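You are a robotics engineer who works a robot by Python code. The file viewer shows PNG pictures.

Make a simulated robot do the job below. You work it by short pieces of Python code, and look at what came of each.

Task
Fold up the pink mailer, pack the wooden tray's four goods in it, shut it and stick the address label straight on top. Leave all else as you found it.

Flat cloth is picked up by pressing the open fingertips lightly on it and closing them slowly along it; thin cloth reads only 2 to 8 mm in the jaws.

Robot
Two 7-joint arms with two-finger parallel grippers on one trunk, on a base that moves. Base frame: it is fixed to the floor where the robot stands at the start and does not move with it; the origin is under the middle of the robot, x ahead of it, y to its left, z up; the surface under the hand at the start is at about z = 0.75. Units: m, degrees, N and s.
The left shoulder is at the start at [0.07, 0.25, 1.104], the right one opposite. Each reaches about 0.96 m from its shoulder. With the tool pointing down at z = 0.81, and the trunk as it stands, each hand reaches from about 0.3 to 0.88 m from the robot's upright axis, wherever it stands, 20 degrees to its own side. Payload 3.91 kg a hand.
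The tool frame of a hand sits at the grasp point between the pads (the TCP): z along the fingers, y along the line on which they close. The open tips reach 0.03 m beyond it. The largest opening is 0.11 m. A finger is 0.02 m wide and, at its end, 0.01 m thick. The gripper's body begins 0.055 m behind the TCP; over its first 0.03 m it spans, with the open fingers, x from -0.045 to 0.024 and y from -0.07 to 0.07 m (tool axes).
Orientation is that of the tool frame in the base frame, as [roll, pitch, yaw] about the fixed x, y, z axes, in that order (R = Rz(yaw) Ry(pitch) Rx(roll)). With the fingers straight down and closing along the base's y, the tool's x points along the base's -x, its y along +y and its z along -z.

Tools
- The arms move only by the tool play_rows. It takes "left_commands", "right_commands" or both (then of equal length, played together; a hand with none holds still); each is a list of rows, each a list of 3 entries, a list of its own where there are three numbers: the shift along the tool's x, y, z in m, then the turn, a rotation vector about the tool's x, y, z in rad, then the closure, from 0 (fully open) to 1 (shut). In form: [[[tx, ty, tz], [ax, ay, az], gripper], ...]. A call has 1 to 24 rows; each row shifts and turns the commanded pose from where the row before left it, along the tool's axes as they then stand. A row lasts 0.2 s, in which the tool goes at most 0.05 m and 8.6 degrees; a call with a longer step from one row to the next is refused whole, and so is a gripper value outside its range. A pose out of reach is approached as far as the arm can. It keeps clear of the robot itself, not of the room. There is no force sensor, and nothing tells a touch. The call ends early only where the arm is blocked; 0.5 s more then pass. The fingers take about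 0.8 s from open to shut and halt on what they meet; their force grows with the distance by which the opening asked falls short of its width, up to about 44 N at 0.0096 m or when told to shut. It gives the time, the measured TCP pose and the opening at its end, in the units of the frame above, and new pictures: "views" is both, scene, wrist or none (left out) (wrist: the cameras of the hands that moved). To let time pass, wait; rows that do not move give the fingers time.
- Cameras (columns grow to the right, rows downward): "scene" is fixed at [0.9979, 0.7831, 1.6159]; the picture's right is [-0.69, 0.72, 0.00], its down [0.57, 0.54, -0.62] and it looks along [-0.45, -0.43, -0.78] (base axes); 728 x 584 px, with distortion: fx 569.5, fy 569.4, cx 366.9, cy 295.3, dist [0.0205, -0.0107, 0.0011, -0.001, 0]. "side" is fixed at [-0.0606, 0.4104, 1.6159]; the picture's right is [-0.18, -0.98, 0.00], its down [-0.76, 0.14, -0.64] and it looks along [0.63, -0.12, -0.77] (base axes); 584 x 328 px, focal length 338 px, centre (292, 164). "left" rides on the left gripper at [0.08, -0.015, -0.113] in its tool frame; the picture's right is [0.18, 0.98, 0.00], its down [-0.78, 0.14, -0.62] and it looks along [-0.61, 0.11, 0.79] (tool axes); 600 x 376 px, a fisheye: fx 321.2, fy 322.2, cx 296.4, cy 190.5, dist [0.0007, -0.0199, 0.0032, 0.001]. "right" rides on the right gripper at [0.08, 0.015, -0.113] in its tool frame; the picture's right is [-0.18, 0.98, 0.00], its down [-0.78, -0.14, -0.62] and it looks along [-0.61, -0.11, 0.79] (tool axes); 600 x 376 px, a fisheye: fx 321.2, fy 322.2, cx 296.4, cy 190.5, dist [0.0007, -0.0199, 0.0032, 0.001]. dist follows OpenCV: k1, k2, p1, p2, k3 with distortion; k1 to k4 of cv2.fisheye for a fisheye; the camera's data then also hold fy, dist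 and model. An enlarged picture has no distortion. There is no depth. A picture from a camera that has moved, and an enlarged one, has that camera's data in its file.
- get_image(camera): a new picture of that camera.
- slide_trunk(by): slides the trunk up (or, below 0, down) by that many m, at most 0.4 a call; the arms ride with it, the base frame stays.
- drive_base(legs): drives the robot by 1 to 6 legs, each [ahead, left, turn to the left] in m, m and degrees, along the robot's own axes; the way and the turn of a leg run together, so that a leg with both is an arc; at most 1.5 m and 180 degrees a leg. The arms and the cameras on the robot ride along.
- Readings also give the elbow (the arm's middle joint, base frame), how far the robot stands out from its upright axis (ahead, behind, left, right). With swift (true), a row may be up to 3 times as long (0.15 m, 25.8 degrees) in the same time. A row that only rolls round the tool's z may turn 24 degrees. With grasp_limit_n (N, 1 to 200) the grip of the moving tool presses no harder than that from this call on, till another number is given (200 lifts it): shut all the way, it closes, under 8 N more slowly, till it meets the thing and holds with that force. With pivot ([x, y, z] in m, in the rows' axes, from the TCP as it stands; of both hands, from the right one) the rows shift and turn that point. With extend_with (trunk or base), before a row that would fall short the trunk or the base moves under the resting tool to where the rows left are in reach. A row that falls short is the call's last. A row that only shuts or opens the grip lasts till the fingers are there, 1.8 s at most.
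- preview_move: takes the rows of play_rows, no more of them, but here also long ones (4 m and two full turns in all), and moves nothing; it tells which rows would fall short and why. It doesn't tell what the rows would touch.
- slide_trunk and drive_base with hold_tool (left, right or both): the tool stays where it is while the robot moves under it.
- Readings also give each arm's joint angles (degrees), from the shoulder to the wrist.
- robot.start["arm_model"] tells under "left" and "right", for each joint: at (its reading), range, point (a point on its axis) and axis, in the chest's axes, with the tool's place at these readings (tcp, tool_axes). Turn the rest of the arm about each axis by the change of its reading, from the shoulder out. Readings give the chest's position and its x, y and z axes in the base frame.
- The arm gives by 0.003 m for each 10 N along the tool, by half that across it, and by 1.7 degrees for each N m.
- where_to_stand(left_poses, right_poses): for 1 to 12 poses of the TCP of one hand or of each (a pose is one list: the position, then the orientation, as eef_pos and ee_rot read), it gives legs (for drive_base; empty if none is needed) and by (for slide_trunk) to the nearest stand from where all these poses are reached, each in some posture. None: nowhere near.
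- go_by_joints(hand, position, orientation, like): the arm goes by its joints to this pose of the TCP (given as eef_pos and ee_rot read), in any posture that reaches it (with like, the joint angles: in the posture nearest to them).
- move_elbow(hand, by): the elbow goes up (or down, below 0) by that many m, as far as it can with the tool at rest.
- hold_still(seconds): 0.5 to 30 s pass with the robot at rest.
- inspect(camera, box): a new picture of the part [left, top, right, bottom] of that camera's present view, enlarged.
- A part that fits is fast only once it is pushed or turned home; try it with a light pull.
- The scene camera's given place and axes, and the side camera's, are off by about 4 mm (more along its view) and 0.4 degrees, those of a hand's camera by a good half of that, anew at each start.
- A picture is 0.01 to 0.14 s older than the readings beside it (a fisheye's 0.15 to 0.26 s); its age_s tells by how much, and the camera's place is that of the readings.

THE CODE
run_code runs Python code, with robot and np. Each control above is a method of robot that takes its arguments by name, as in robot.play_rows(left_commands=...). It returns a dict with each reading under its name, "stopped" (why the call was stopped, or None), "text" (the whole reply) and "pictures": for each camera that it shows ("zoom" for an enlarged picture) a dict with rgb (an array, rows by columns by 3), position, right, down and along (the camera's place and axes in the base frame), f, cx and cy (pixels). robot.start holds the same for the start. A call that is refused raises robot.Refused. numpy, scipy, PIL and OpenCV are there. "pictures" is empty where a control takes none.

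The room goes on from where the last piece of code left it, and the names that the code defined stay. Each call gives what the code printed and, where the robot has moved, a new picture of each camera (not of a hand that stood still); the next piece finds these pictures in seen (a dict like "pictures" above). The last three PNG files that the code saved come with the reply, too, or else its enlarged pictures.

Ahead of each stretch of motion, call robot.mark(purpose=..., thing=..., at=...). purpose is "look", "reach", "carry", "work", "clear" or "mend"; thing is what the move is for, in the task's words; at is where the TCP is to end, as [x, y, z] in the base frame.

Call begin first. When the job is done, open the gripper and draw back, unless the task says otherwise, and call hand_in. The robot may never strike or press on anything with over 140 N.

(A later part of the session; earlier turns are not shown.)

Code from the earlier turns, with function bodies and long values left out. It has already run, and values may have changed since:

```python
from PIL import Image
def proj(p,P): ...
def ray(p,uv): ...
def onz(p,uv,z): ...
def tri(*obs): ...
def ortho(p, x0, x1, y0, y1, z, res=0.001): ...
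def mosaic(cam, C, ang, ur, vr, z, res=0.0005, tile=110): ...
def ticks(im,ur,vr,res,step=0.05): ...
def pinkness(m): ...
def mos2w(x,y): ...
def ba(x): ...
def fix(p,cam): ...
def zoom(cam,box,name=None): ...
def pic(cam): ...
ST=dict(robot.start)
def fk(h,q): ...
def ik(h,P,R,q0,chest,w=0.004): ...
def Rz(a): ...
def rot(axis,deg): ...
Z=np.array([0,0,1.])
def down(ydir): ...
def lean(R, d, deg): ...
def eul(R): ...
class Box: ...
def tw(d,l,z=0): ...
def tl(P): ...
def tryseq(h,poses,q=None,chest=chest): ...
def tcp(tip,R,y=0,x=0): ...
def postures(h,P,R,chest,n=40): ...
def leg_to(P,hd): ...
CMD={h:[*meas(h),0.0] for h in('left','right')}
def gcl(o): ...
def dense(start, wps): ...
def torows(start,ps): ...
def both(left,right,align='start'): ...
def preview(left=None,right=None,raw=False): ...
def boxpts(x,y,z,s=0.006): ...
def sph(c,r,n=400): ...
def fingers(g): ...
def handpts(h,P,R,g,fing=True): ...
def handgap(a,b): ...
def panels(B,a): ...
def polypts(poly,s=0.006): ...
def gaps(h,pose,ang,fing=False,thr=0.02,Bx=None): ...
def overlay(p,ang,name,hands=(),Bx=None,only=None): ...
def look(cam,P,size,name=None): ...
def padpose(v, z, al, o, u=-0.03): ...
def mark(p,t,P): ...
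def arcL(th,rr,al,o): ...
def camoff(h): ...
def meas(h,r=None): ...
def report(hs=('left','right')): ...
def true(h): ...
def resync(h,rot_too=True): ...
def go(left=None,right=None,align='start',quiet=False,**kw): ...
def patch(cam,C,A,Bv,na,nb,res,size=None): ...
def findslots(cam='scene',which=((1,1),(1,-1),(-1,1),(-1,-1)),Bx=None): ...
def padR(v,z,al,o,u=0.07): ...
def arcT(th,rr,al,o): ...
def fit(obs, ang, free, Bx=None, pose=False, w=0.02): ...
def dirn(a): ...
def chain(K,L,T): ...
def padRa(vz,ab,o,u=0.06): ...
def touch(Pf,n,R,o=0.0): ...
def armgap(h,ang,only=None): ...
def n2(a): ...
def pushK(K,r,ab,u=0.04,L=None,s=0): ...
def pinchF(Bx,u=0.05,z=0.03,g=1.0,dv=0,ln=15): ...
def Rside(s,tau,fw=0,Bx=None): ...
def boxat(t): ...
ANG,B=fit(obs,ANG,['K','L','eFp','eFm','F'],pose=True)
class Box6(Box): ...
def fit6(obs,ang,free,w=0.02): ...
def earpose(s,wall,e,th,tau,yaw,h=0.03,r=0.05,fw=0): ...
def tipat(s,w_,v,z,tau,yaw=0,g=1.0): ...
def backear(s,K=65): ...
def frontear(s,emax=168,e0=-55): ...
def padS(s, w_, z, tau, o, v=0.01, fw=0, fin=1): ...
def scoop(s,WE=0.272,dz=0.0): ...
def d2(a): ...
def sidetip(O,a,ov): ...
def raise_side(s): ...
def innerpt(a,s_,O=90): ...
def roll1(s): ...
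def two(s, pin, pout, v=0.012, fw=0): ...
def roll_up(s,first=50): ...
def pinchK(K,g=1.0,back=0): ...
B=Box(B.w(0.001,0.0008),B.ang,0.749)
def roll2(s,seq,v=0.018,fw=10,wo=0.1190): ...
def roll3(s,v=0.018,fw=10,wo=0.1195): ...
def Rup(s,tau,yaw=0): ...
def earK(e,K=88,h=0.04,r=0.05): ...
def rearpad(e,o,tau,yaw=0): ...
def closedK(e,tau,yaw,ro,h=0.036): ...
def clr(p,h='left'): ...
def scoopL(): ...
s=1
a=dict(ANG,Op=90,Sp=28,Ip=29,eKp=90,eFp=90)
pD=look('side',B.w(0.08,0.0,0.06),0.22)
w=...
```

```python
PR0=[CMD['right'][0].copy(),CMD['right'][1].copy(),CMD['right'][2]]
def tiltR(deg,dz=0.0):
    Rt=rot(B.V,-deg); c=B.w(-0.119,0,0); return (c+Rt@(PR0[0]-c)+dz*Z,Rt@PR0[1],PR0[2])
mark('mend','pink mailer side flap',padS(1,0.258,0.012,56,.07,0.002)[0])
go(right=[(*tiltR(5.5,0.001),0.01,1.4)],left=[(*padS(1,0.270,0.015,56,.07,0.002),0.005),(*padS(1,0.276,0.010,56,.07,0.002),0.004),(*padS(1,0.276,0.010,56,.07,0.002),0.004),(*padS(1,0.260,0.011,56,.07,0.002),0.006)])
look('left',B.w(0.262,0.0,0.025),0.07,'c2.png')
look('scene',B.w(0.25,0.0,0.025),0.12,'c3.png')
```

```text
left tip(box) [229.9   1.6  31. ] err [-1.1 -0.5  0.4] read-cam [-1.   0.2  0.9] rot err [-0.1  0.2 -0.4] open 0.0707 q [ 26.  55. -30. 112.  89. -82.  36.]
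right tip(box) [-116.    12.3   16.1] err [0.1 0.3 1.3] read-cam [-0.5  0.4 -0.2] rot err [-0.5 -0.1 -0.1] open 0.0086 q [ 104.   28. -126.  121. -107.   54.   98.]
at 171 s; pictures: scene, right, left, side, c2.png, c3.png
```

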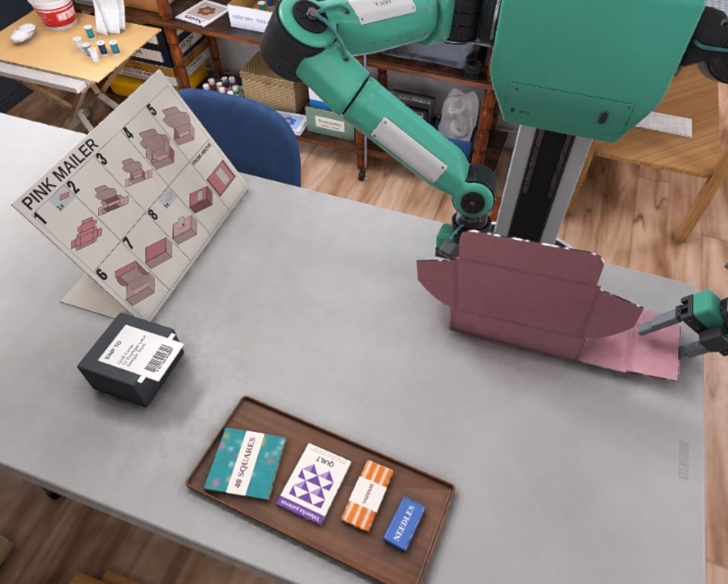

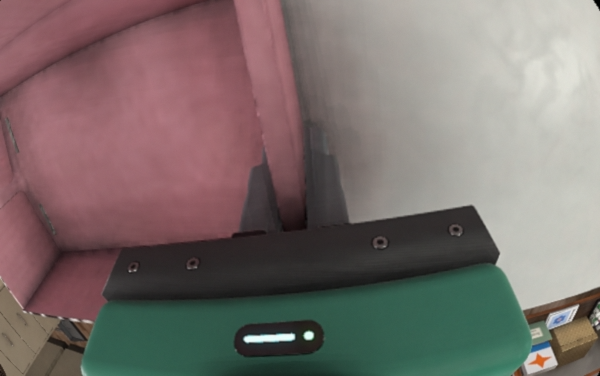

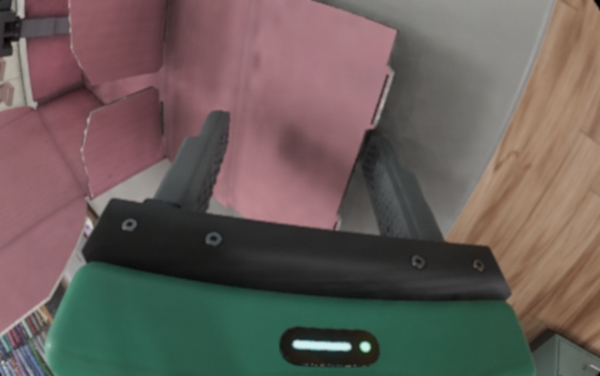

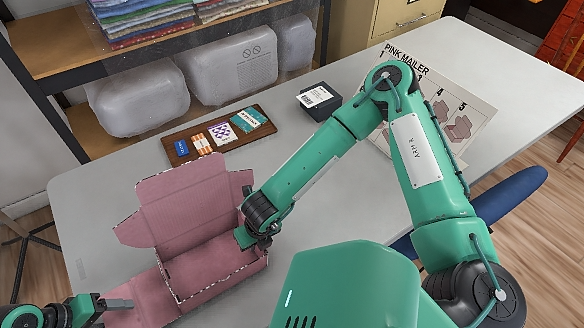

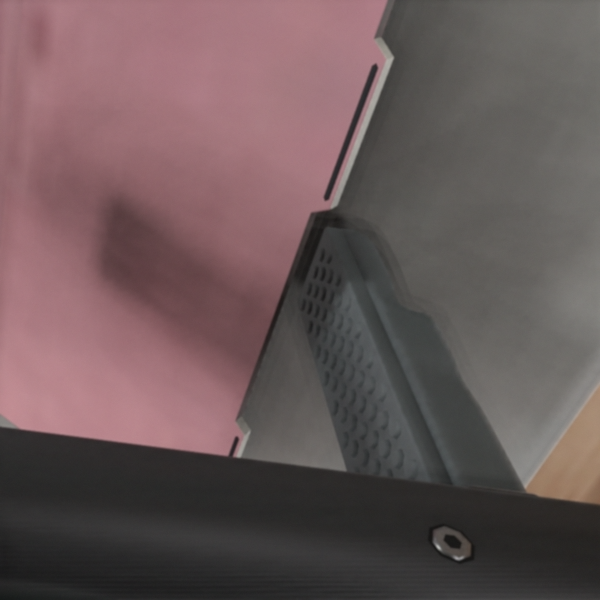

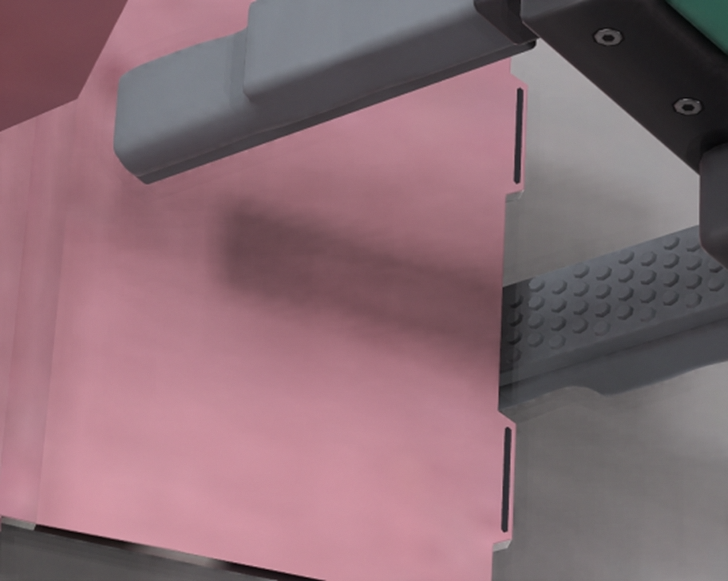

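```python
s=1
w=[(*padS(1,0.254,0.018,55,.07,0.004),0.006),(*padS(1,0.249,0.03,53,.07,0.006),0.008),(*padS(1,0.241,0.043,50,.06,0.008),0.012)]+raise_side(1)[3:]+[(*padS(s,*innerpt(120,.049,88),33,.045,.012),0.02),(*padS(s,*innerpt(137,.047,89),36,.042,.012),0.02),
   (*padS(s,*innerpt(139,.047,89),38,.008,.012),0.012,8,3),(*padS(s,*(innerpt(141,.056)+0.001*d2(51)),55,.008,.012,fin=-1),0.02),(*padS(s,*(innerpt(142,.056)+0.001*d2(52)),56,.072,.012,fin=-1),0.012,8,3),
   (*two(s,innerpt(147,.057),(0.1205,.064)),0.012,6)]
mark('work','pink mailer side wall',w[-1][0])
go(left=w[:8],right=[(*tiltR(5.5,0.001),0.01),(*tiltR(0,-0.0005),0.01,1.2)])
a=dict(ANG,Op=85,Sp=8,Ip=9,eKp=90,eFp=90)
pD=look('side',B.w(0.08,0.0,0.06),0.22); overlay(pD,a,'c1.png',only=['Op','Ip','K','F'])
overlay(look('left',B.w(0.1,0.02,0.07),0.16),a,'c3.png',only=['Op','Ip','F'])
```

```text
left tip(box) [ 98.6  10.  150.3] err [-1.3 -1.9  1.1] read-cam [0.4 0.2 0.6] rot err [-0.3 -0.1 -0.2] open 0.0453 q [ 33.  45. -28. 119.  97. -76.  50.]
right tip(box) [-115.2   13.    14.6] err [-0.7  1.   1.6] read-cam [-0.3  0.1 -0.5] rot err [ 0.   0.  -0.3] open 0.0086 q [ 104.   25. -127.  120. -105.   58.   98.]
at 175 s; pictures: scene, right, left, side, c1.png, c3.png
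```

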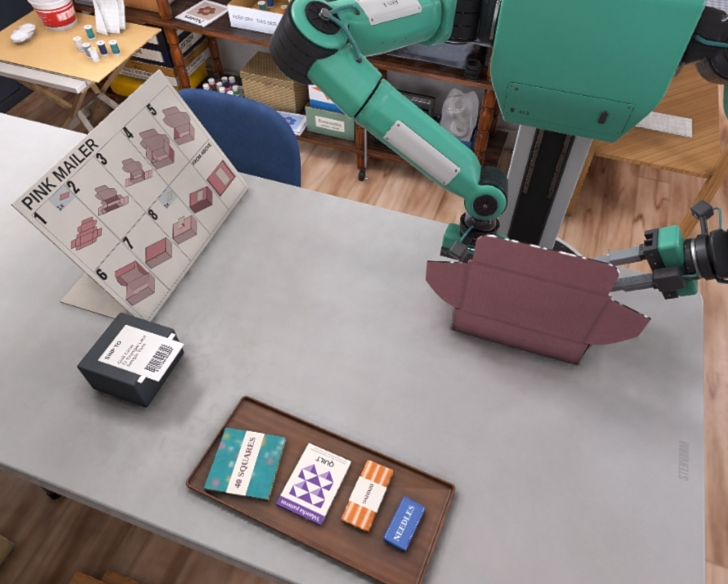

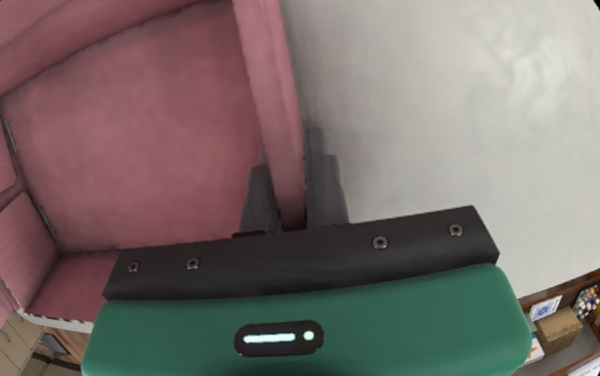

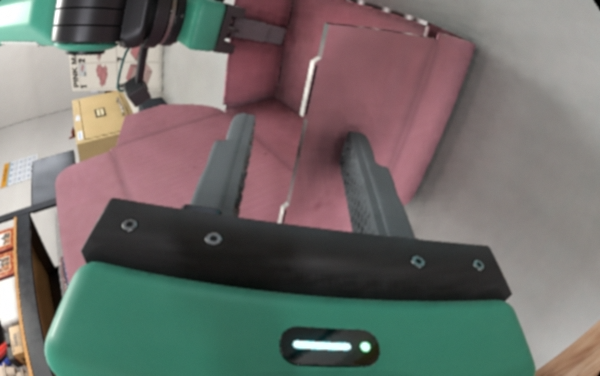

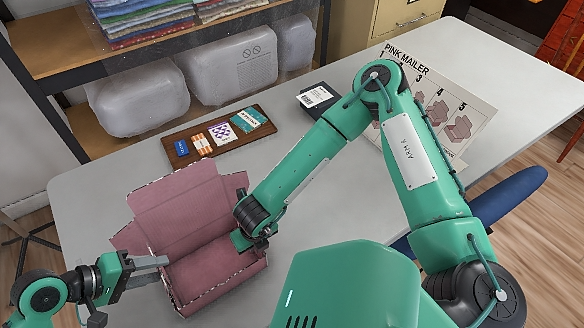

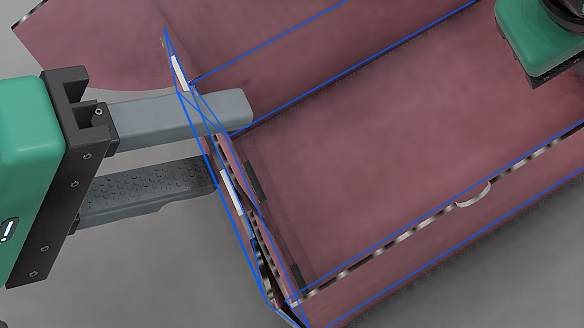

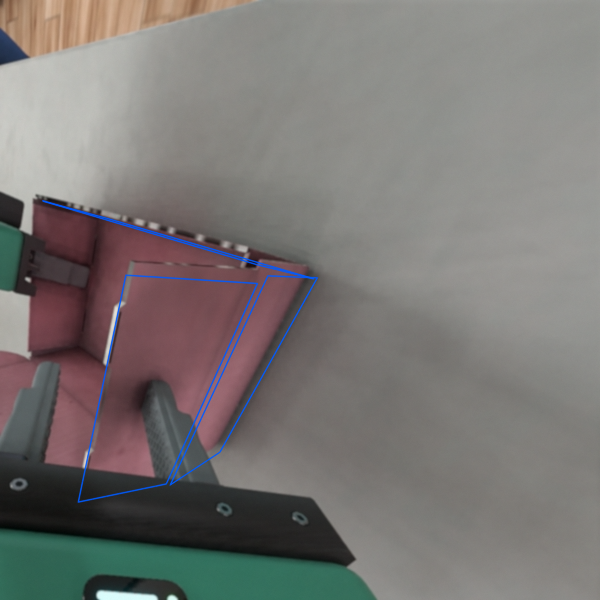

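```python
go(left=w[8:]); report(['right'])
a=dict(ANG,Op=90,Sp=28,Ip=29,eKp=90,eFp=90)
pD=look('side',B.w(0.08,0.0,0.06),0.22); overlay(pD,a,'c1.png',only=['Op','Ip','K','F'])
overlay(look('left',B.w(0.1,0.02,0.07),0.14),a,'c3.png',only=['Op','Ip','F'])
overlay(look('right',B.w(0.1,0.0,0.04),0.14),a,'c2.png',only=['Op','Ip','F','eFp','eKp'])
```

```text
left tip(box) [92.1 11.6 90.4] err [-1.2 -0.5  0.4] read-cam [-0.2  0.1  0.8] rot err [ 0.1  0.2 -0.1] open 0.0753 q [ 34.  44. -36. 118.  87. -78.  52.]
right tip(box) [-115.3   12.9   14.6] err [-0.8  0.9  1.6] read-cam [-0.3  0.1 -0.5] rot err [ 0.   0.  -0.2] open 0.0086 q [ 104.   25. -127.  120. -105.   58.   98.]
at 178 s; pictures: scene, left, side, c1.png, c3.png, c2.png
```

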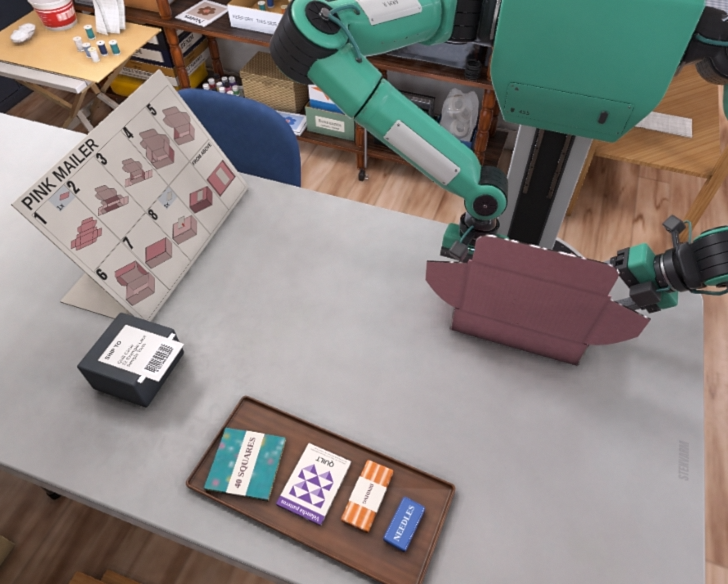

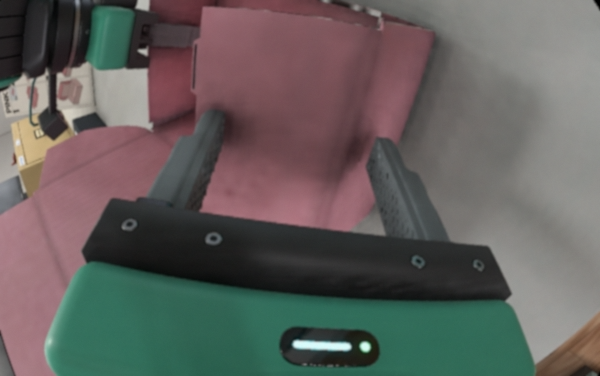

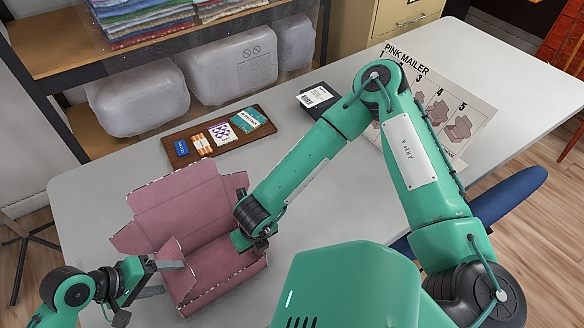

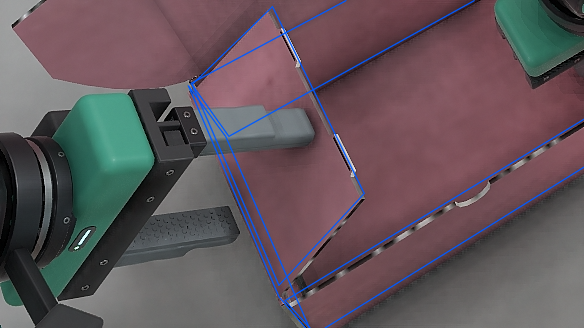

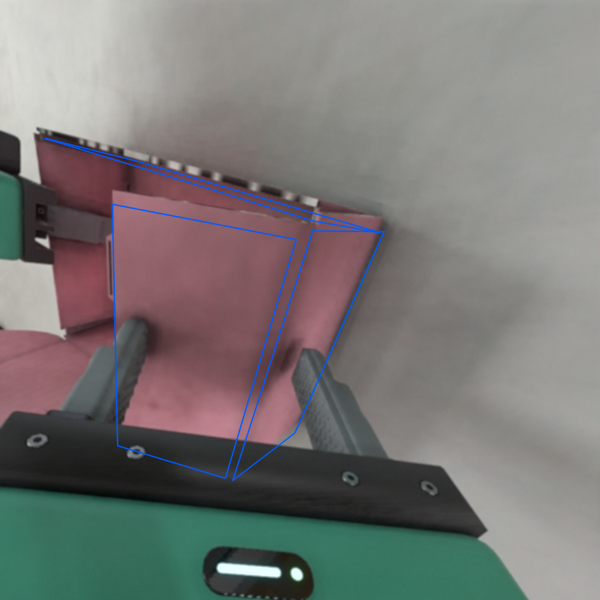

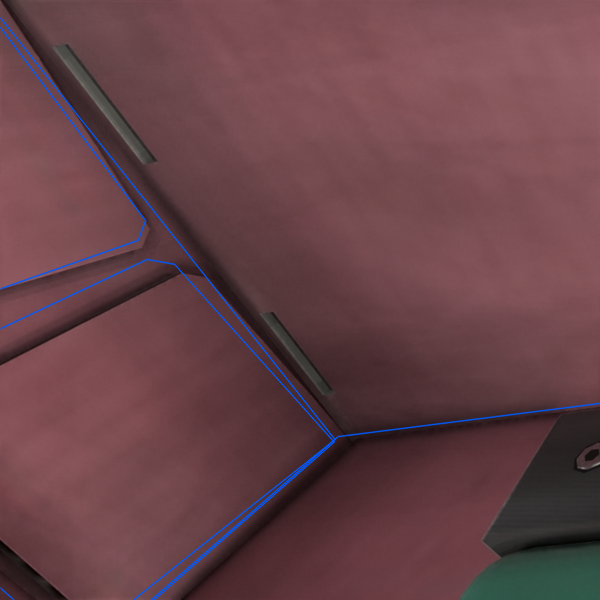

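```python
w=[(*two(1,innerpt(a_,.057)+[0,dz],(0.1195,z),0.014),0.011) for a_,z,dz in[(160,.064,0),(173,.063,0),(186,.060,0),(200,.053,0),(215,.043,0),(230,.034,0),(243,.027,0.0003)]]
w+=[(*padS(1,0.119,z,90,o,0.014),0.006,8,2) for z,o in[(.0255,.026),(.0258,.016),(.0265,.009)]]
print([gaps('left',p,dict(ANG,Op=90,Sp=90,Ip=90),False,0.012) for p in w], min(handgap(p,CMD['right']) for p in w))
mark('work','pink mailer inner side wall',w[-1][0])
go(left=w); report(['right'])
a=dict(ANG,Op=90,Sp=90,Ip=90,eKp=90,eFp=90)
overlay(look('left',B.w(0.11,0.03,0.04),0.1),a,'c3.png',only=['Op','Ip','F'])
look('right',B.w(0.1,0.0,0.02),0.14,'c2.png')
```

```text
[{}, {}, {}, {}, {}, {}, {}, {}, {}, {}] 0.07734615049181978
left tip(box) [110.2  13.8  29.4] err [-3.8 -0.4  2.9] read-cam [-0.1  0.2  0.7] rot err [ 1.   0.3 -0.1] open 0.0151 q [  56.   37.  -67.  116.   67. -102.   71.]
right tip(box) [-113.5   13.5   14.6] err [1.  1.5 1.6] read-cam [-0.1 -0.5 -0.7] rot err [ 0.1 -0.  -0.2] open 0.0086 q [ 104.   24. -127.  120. -105.   58.   98.]
at 182 s; pictures: scene, left, side, c3.png, c2.png
```

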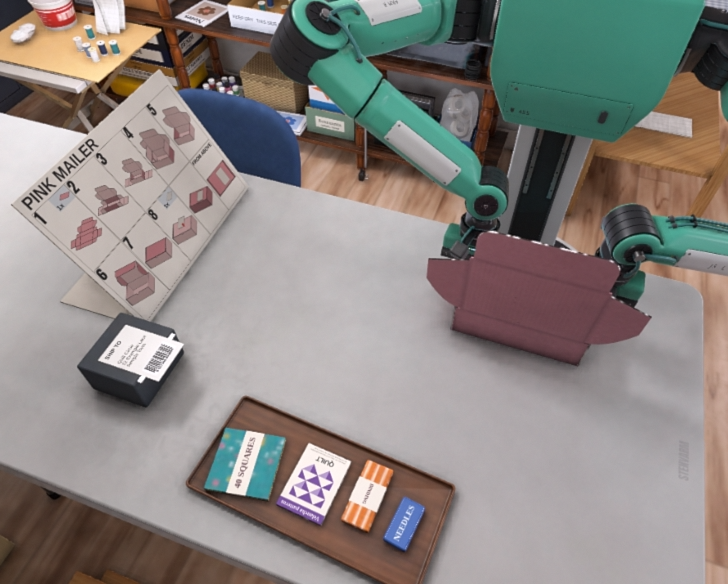

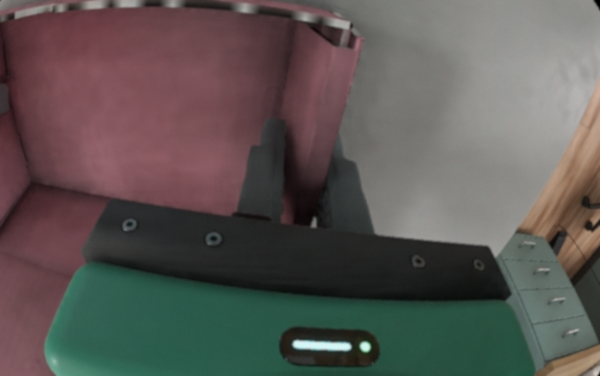

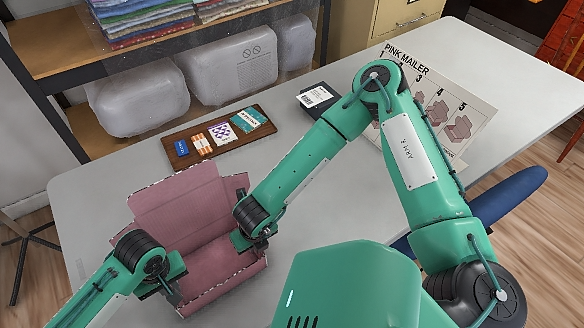

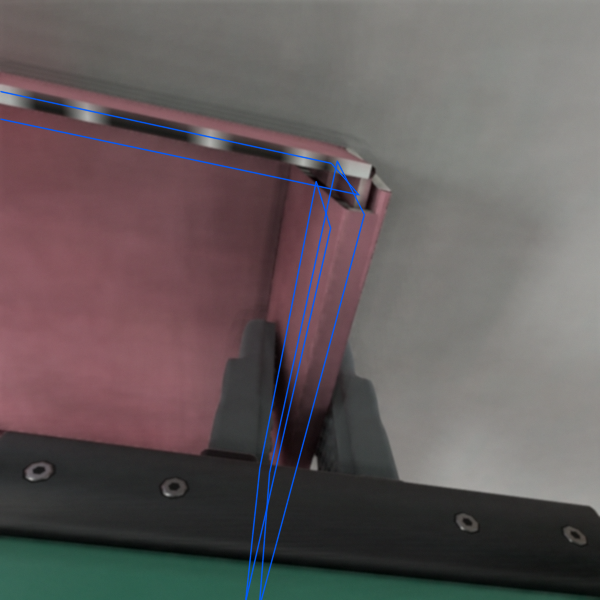

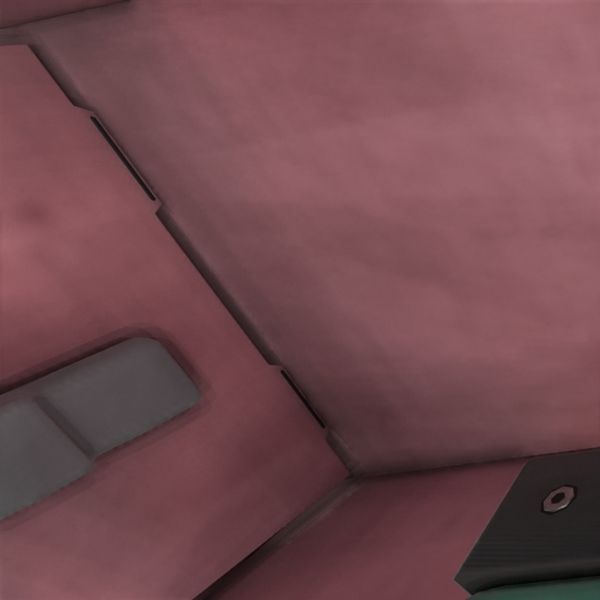

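```python
w=[(*padS(1,0.120,0.027,90,.030,.014),0.006,8,2),(*padS(1,0.120,0.011,90,.036,.012),0.008),
   (*padS(1,0.1195,0.012,90,.024,.012),0.006,8,2),(*padS(1,0.119,0.0138,90,.014,.012),0.006,8,2),(*padS(1,0.118,0.015,90,.007,.012),0.006,8,2),(*padS(1,0.118,0.015,90,.007,.012),0.006,8,2)]
mark('work','pink mailer inner side wall',w[-1][0])
go(left=w); report(['right'])
look('right',B.w(0.1,0.0,0.02),0.14,'c2.png')
```

```text
left tip(box) [113.   11.   13.9] err [-1.6 -1.2 -1.1] read-cam [-0.8  0.3 -0.2] rot err [-0.2  0.3  0. ] open 0.0089 q [  56.   37.  -68.  115.   65. -101.   70.]
right tip(box) [-115.2   12.5   15.2] err [-0.8  0.5  2.2] read-cam [-0.5  0.7  0.4] rot err [ 0.2 -0.  -0.2] open 0.0086 q [ 104.   25. -127.  120. -105.   58.   98.]
at 184 s; pictures: scene, left, side, c2.png
```

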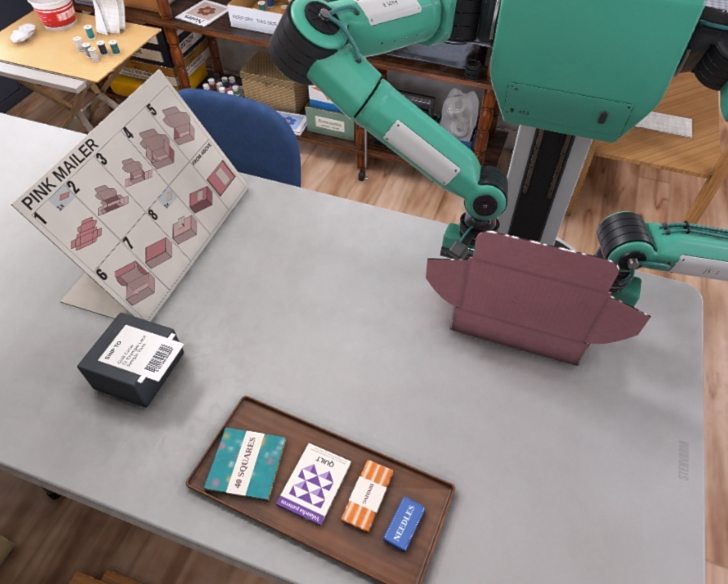

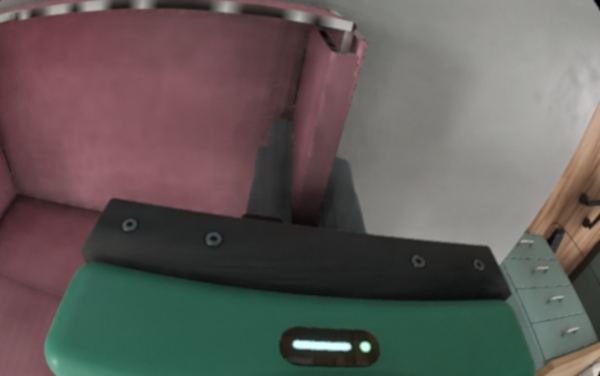

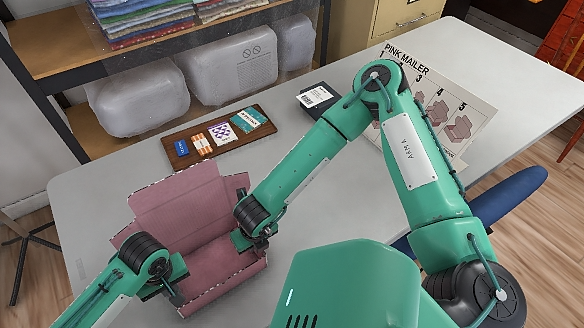

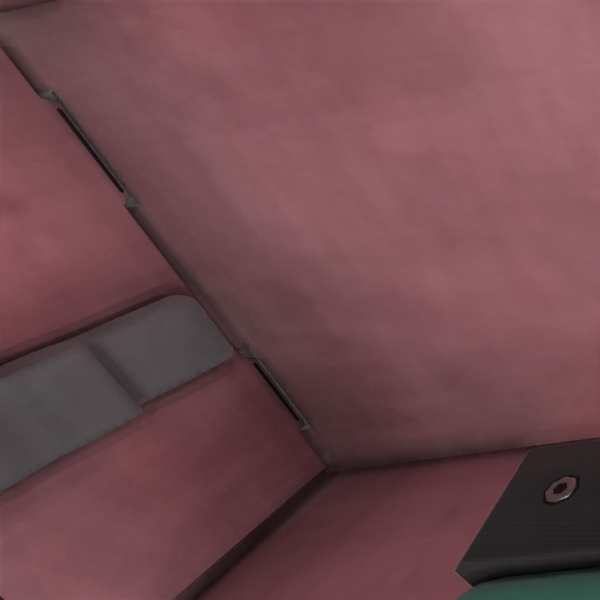

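```python
w=[(*padS(1,0.116,0.015,90,.003,.012),0.006,8,2),(*padS(1,0.116,0.0095,90,.003,.012),0.0028),(*padS(1,0.116,0.0095,90,.003,.012),0.006,8,2)]
go(left=w)
look('right',B.w(0.11,-0.02,0.003),0.07,'c1.png')
P=CMD['left'][0]
go(left=[(P+0.003*Z,None,gcl(0.022),0.006,8,2),(P+0.012*Z,None,gcl(0.035),0.006,8,2)])
look('right',B.w(0.11,-0.02,0.003),0.07,'c2.png')
look('left',B.w(-0.05,0.0,0.003),0.16,'c3.png')
```

```text
left tip(box) [112.5  11.9  13.8] err [-2.  -0.2  4.3] read-cam [-1.2 -0.2  0.1] rot err [ 0.   0.3 -0. ] open 0.0089 q [  55.   37.  -68.  115.   65. -101.   70.]
left tip(box) [113.8  10.6  21.4] err [-0.7 -1.4 -0.1] read-cam [-0.2  1.   0.9] rot err [ 0.   0.2 -0.1] open 0.0349 q [  56.   37.  -67.  116.   66. -102.   71.]
at 187 s; pictures: scene, left, side, c1.png, c2.png, c3.png
```

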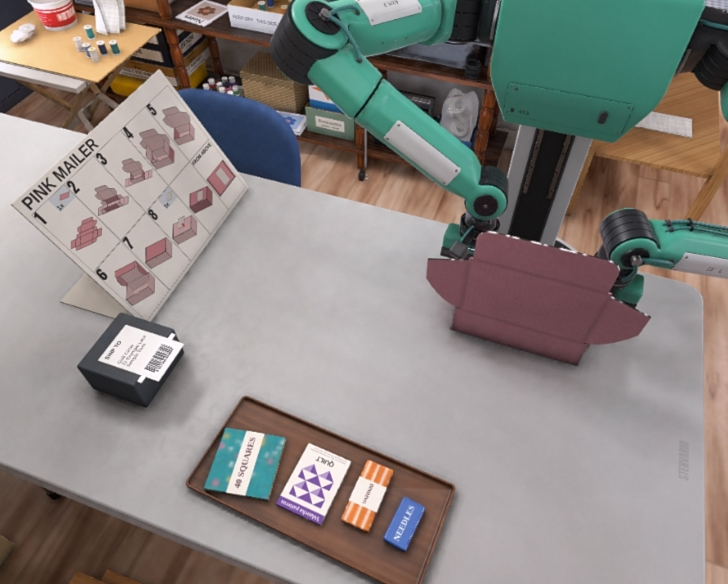

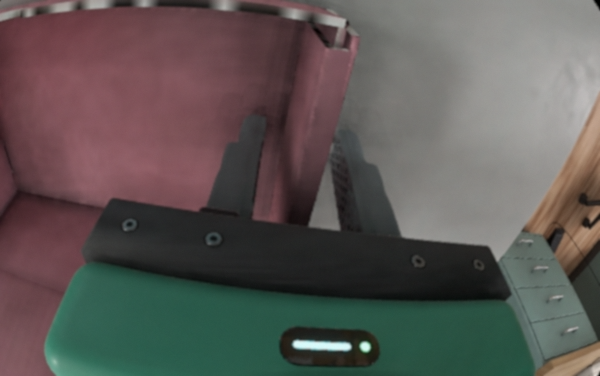

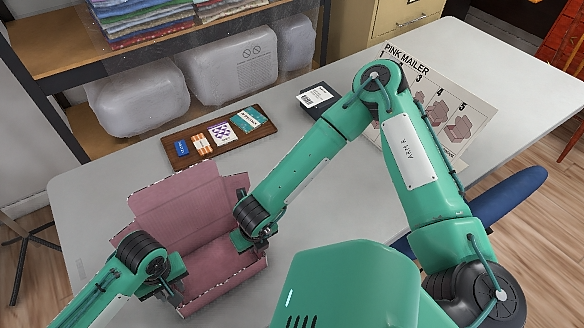

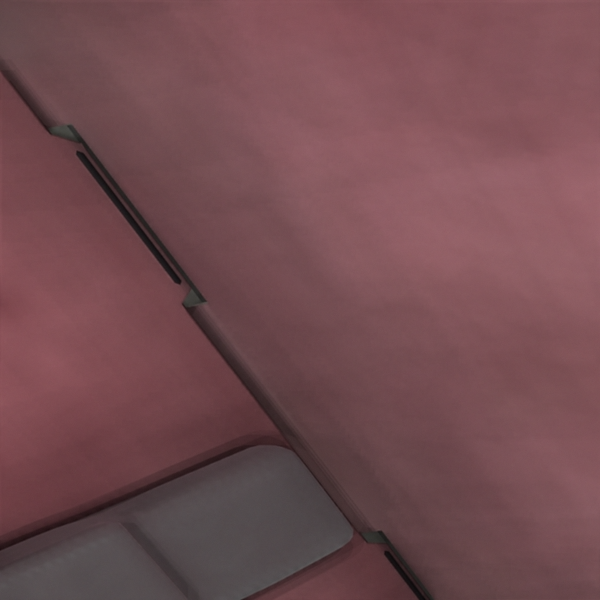

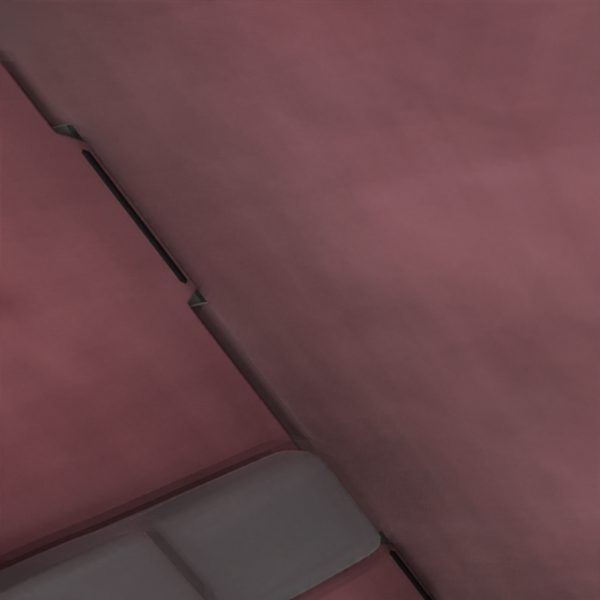

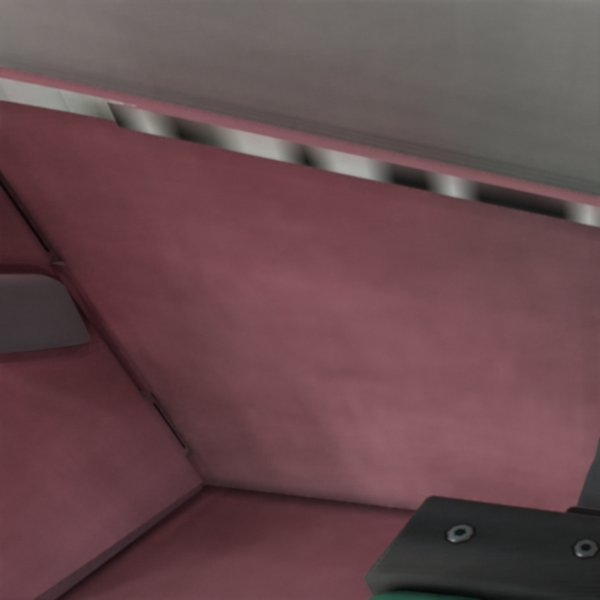

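```python
def toptip(s,z,w_=0.1045,v=0.005,fw=0,g=1.0): R=Rside(s,90,fw); return (tcp(B.w(s*w_,v,z),R),R,g)
mark('work','pink mailer inner side wall top',toptip(1,0.08)[0])
go(left=[(*toptip(1,0.094,0.113,0.008,0,gcl(0.03)),0.04),(*toptip(1,0.094),0.01,8,2),(*toptip(1,0.083),0.008)])
go(left=[(*toptip(1,0.074),0.003),(*toptip(1,0.074),0.003,8,2)])
look('right',B.w(0.11,-0.02,0.003),0.07,'c2.png')
look('left',B.w(0.11,0.05,0.075),0.06,'c3.png')
```

```text
left tip(box) [103.4   4.1  83.5] err [-1.2 -1.   0.5] read-cam [-0.   0.2  0.2] rot err [-0.1  0.2 -0. ] open 0.0 q [  69.   37.  -73.  116.   76. -101.   75.]
left tip(box) [103.5   4.4  79.2] err [-1.1 -0.6  5.2] read-cam [-0.6 -0.   0.2] rot err [-0.1 -0.  -0.1] open 0.0 q [  68.   37.  -73.  116.   76. -101.   75.]
at 189 s; pictures: scene, left, side, c2.png, c3.png
```

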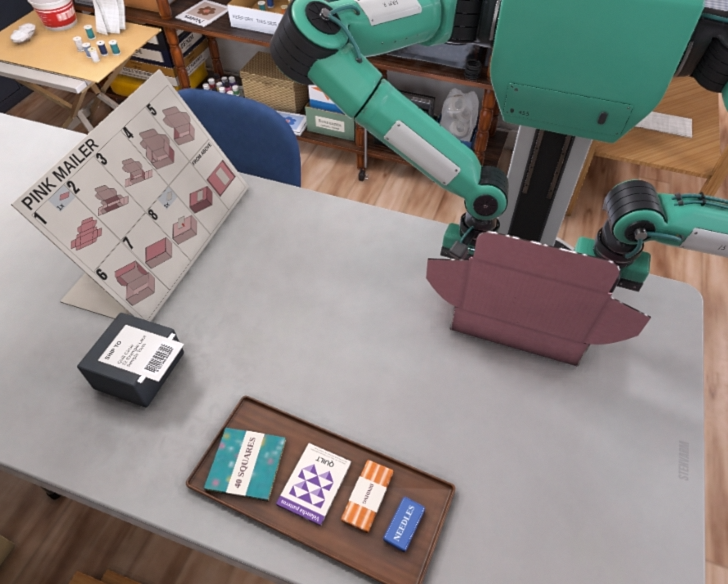

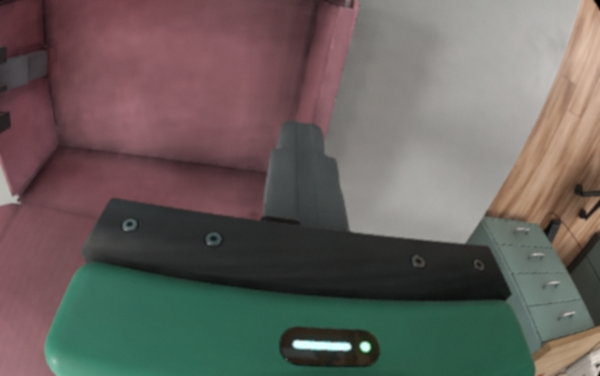

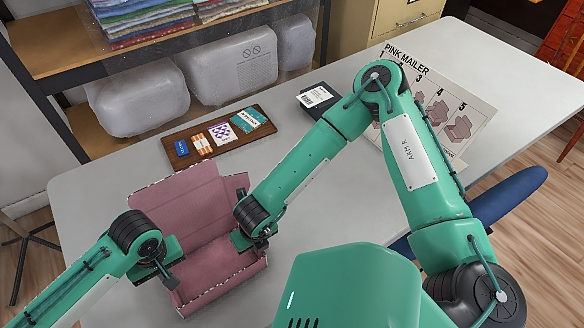

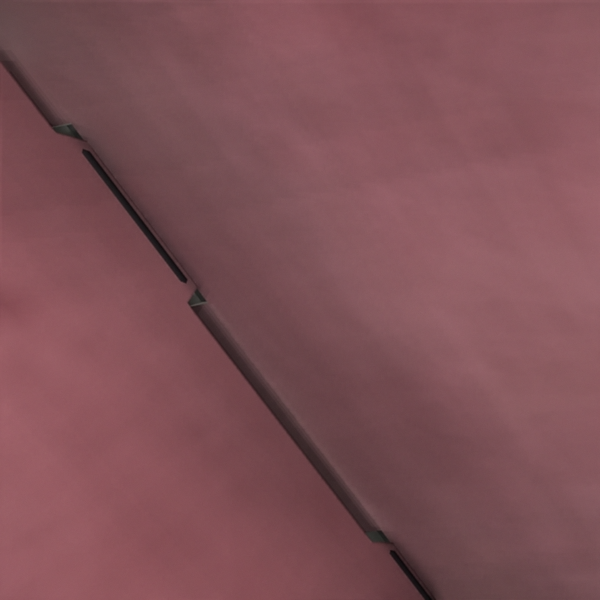

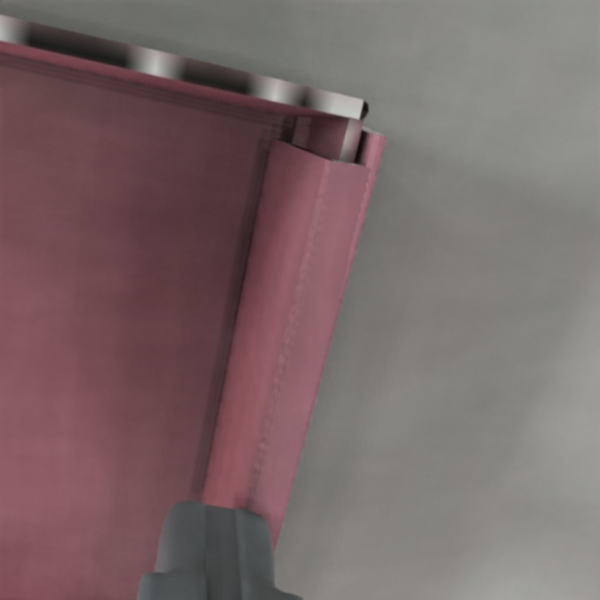

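```python
p0=look('right',B.w(0.11,-0.04,0.003),0.045,'c1.png')
go(left=[(*toptip(1,0.0695),0.003),(*toptip(1,0.0695),0.003,8,2)])
p1=look('right',B.w(0.11,-0.04,0.003),0.045,'c2.png'); print(ST['text'][-300:])
```

```text
left tip(box) [103.4   4.1  77.5] err [-1.2 -0.9  8. ] read-cam [-0.5  0.6  1.2] rot err [-0.2 -0.1 -0.1] open 0.0 q [  68.   37.  -73.  116.   76. -101.   75.]
urn about the tool's z of: [250.0, -100.0]
trunk travel left (down, up): [-0.539, 0.401]
robot x, y, heading: [-0.1152, 0.3272, 23.7]
stands out: [0.562, 0.29, 0.551, 0.482]
chest position: [-0.1122, 0.3282, 1.1022]
chest axes: [[0.9165, 0.4, -0.0016], [-0.4, 0.9165, -0.0002], [0.0014, 0.0008, 1.0]]
at 190 s; pictures: scene, side, c1.png, c2.png
```

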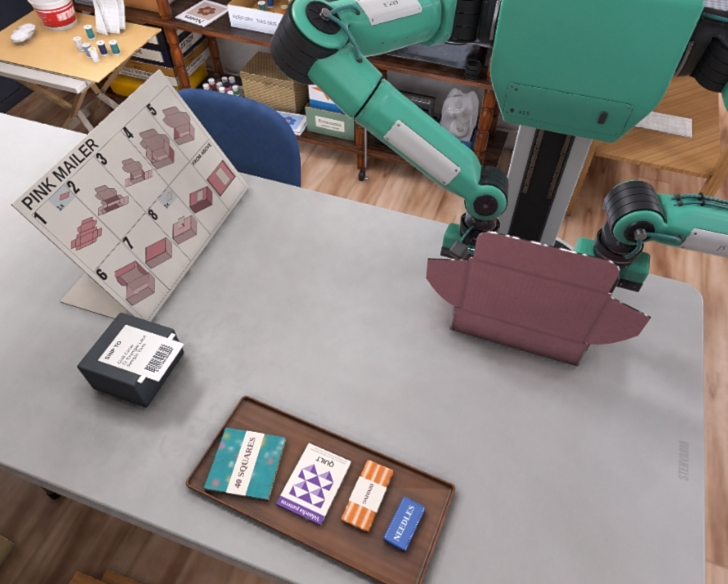

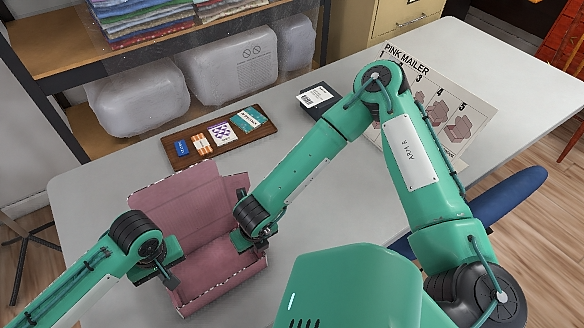

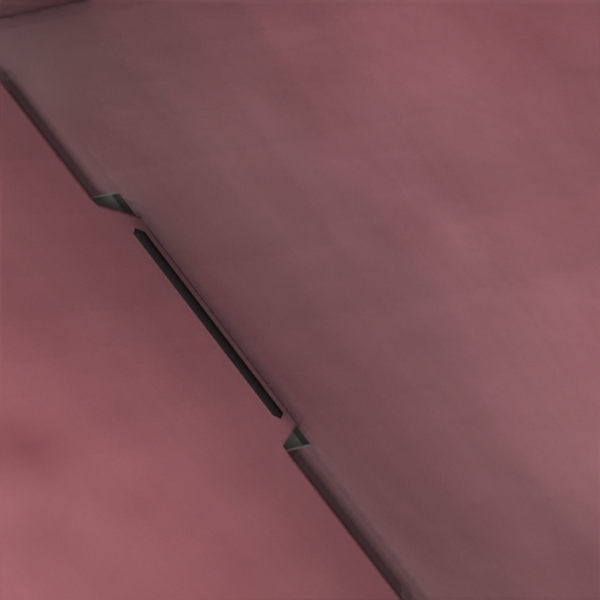

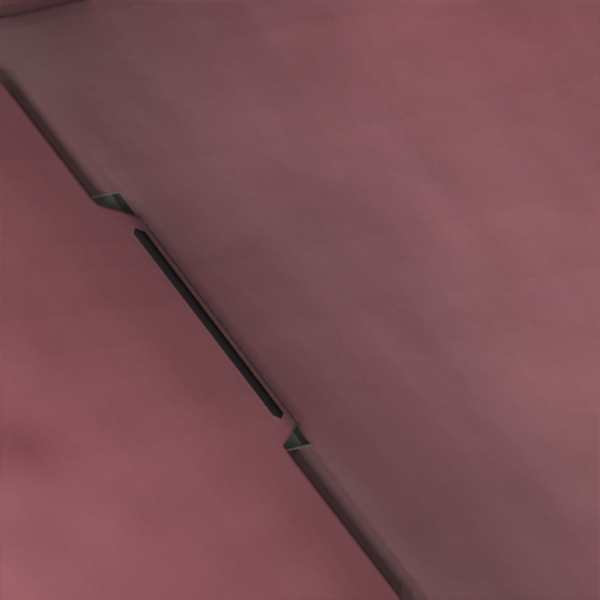

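```python
report()
print(ANG)
```

```text
left tip(box) [103.4   4.1  77.5] err [-1.2 -0.9  8. ] read-cam [-0.5  0.6  1.2] rot err [-0.2 -0.1 -0.1] open 0.0 q [  68.   37.  -73.  116.   76. -101.   75.]
right tip(box) [-115.    13.    15.8] err [-0.5  1.   2.8] read-cam [-0.6  0.3 -0.1] rot err [ 0.  -0.1 -0.2] open 0.0086 q [ 104.   24. -126.  119. -105.   58.   98.]
{'F': 87, 'eFp': 85, 'eFm': 90, 'K': 88, 'L': -2, 'T': 0, 'eKm': 90, 'Om': 90, 'Sm': 90, 'Im': 90, 'eKp': 85}
at 190 s; pictures: none, as the robot has not moved
```

```python
Image.fromarray(pic('scene')['rgb']).save('s.png'); Image.fromarray(pic('side')['rgb']).resize((1168,656)).save('d.png')
pt=look('scene',tw(0.62,0.16,0.76),0.30,'t.png')
print(ST['text'] if 'text' in ST else ST.keys())
```

```text
time: 190.3
left_eef_pos: [0.2877, 0.6409, 0.8577]
left_ee_rot: [179.8, 0.1, -156.8]
left_opening: 0.0
left_joint angles: [68.3, 36.7, -73.0, 115.9, 75.7, -100.8, 74.9]
left_elbow: [0.0424, 0.9118, 0.9861]
right_eef_pos: [0.3608, 0.4347, 0.7942]
right_ee_rot: [180.0, -9.8, 23.3]
right_opening: 0.0086
right_joint angles: [104.4, 24.5, -126.5, 119.4, -104.9, 58.1, 98.1]
right_elbow: [0.4427, 0.133, 1.183]
left joints allow a turn about the tool's z of: [250.0, -100.0]
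trunk travel left (down, up): [-0.539, 0.401]
robot x, y, heading: [-0.1152, 0.3272, 23.7]
stands out: [0.562, 0.29, 0.551, 0.482]
chest position: [-0.1122, 0.3282, 1.1022]
chest axes: [[0.9165, 0.4, -0.0016], [-0.4, 0.9165, -0.0002], [0.0014, 0.0008, 1.0]]
at 190 s; pictures: s.png, d.png, t.png
```

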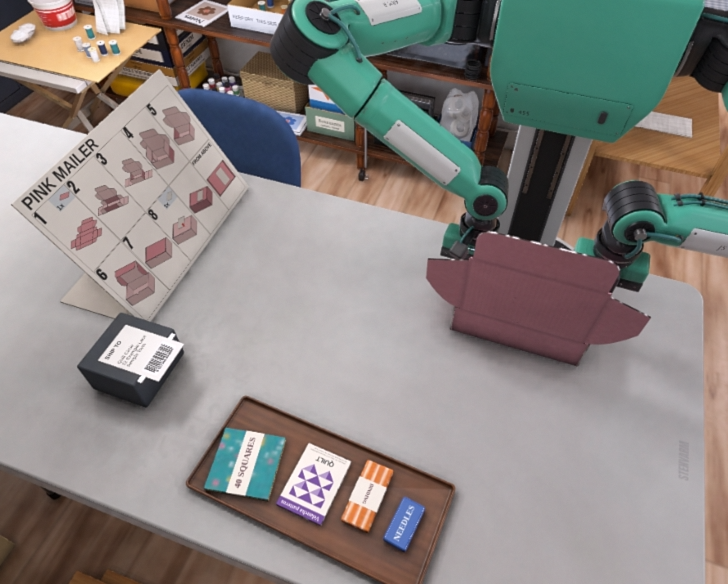

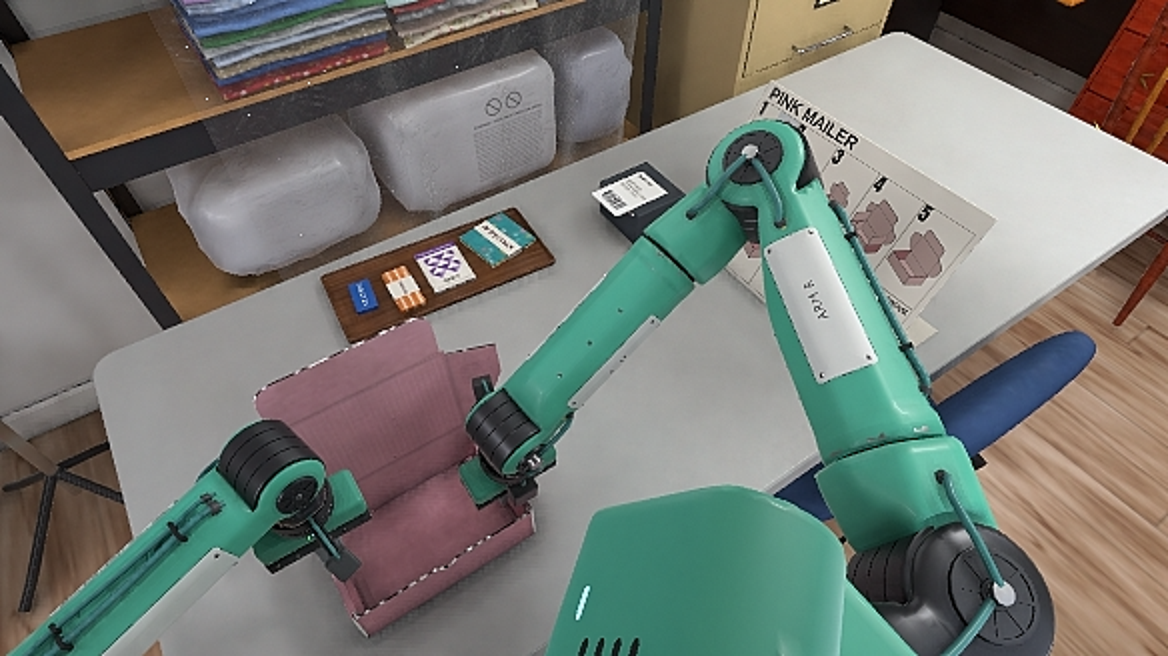

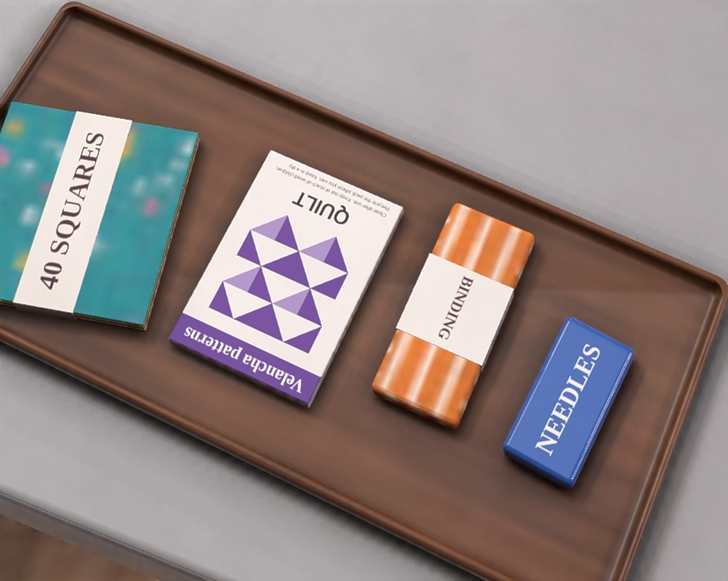

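```python
G0={'sq':np.array([0.87,0.40,0.77]),'qu':np.array([0.82,0.50,0.77]),'bi':np.array([0.775,0.573,0.77]),'ne':np.array([0.77,0.64,0.77])}
a1=look('scene',(G0['sq']+G0['qu'])/2,0.20,'a1.png')
a2=look('side',(G0['sq']+G0['qu'])/2,0.17)
Image.fromarray(a2['rgb']).resize((a2['rgb'].shape[1]*2,a2['rgb'].shape[0]*2),Image.BICUBIC).save('a2.png')
print(a1['rgb'].shape,a2['rgb'].shape)
```

```text
(581, 728, 3) (328, 584, 3)
at 190 s; pictures: a1.png, a2.png
```

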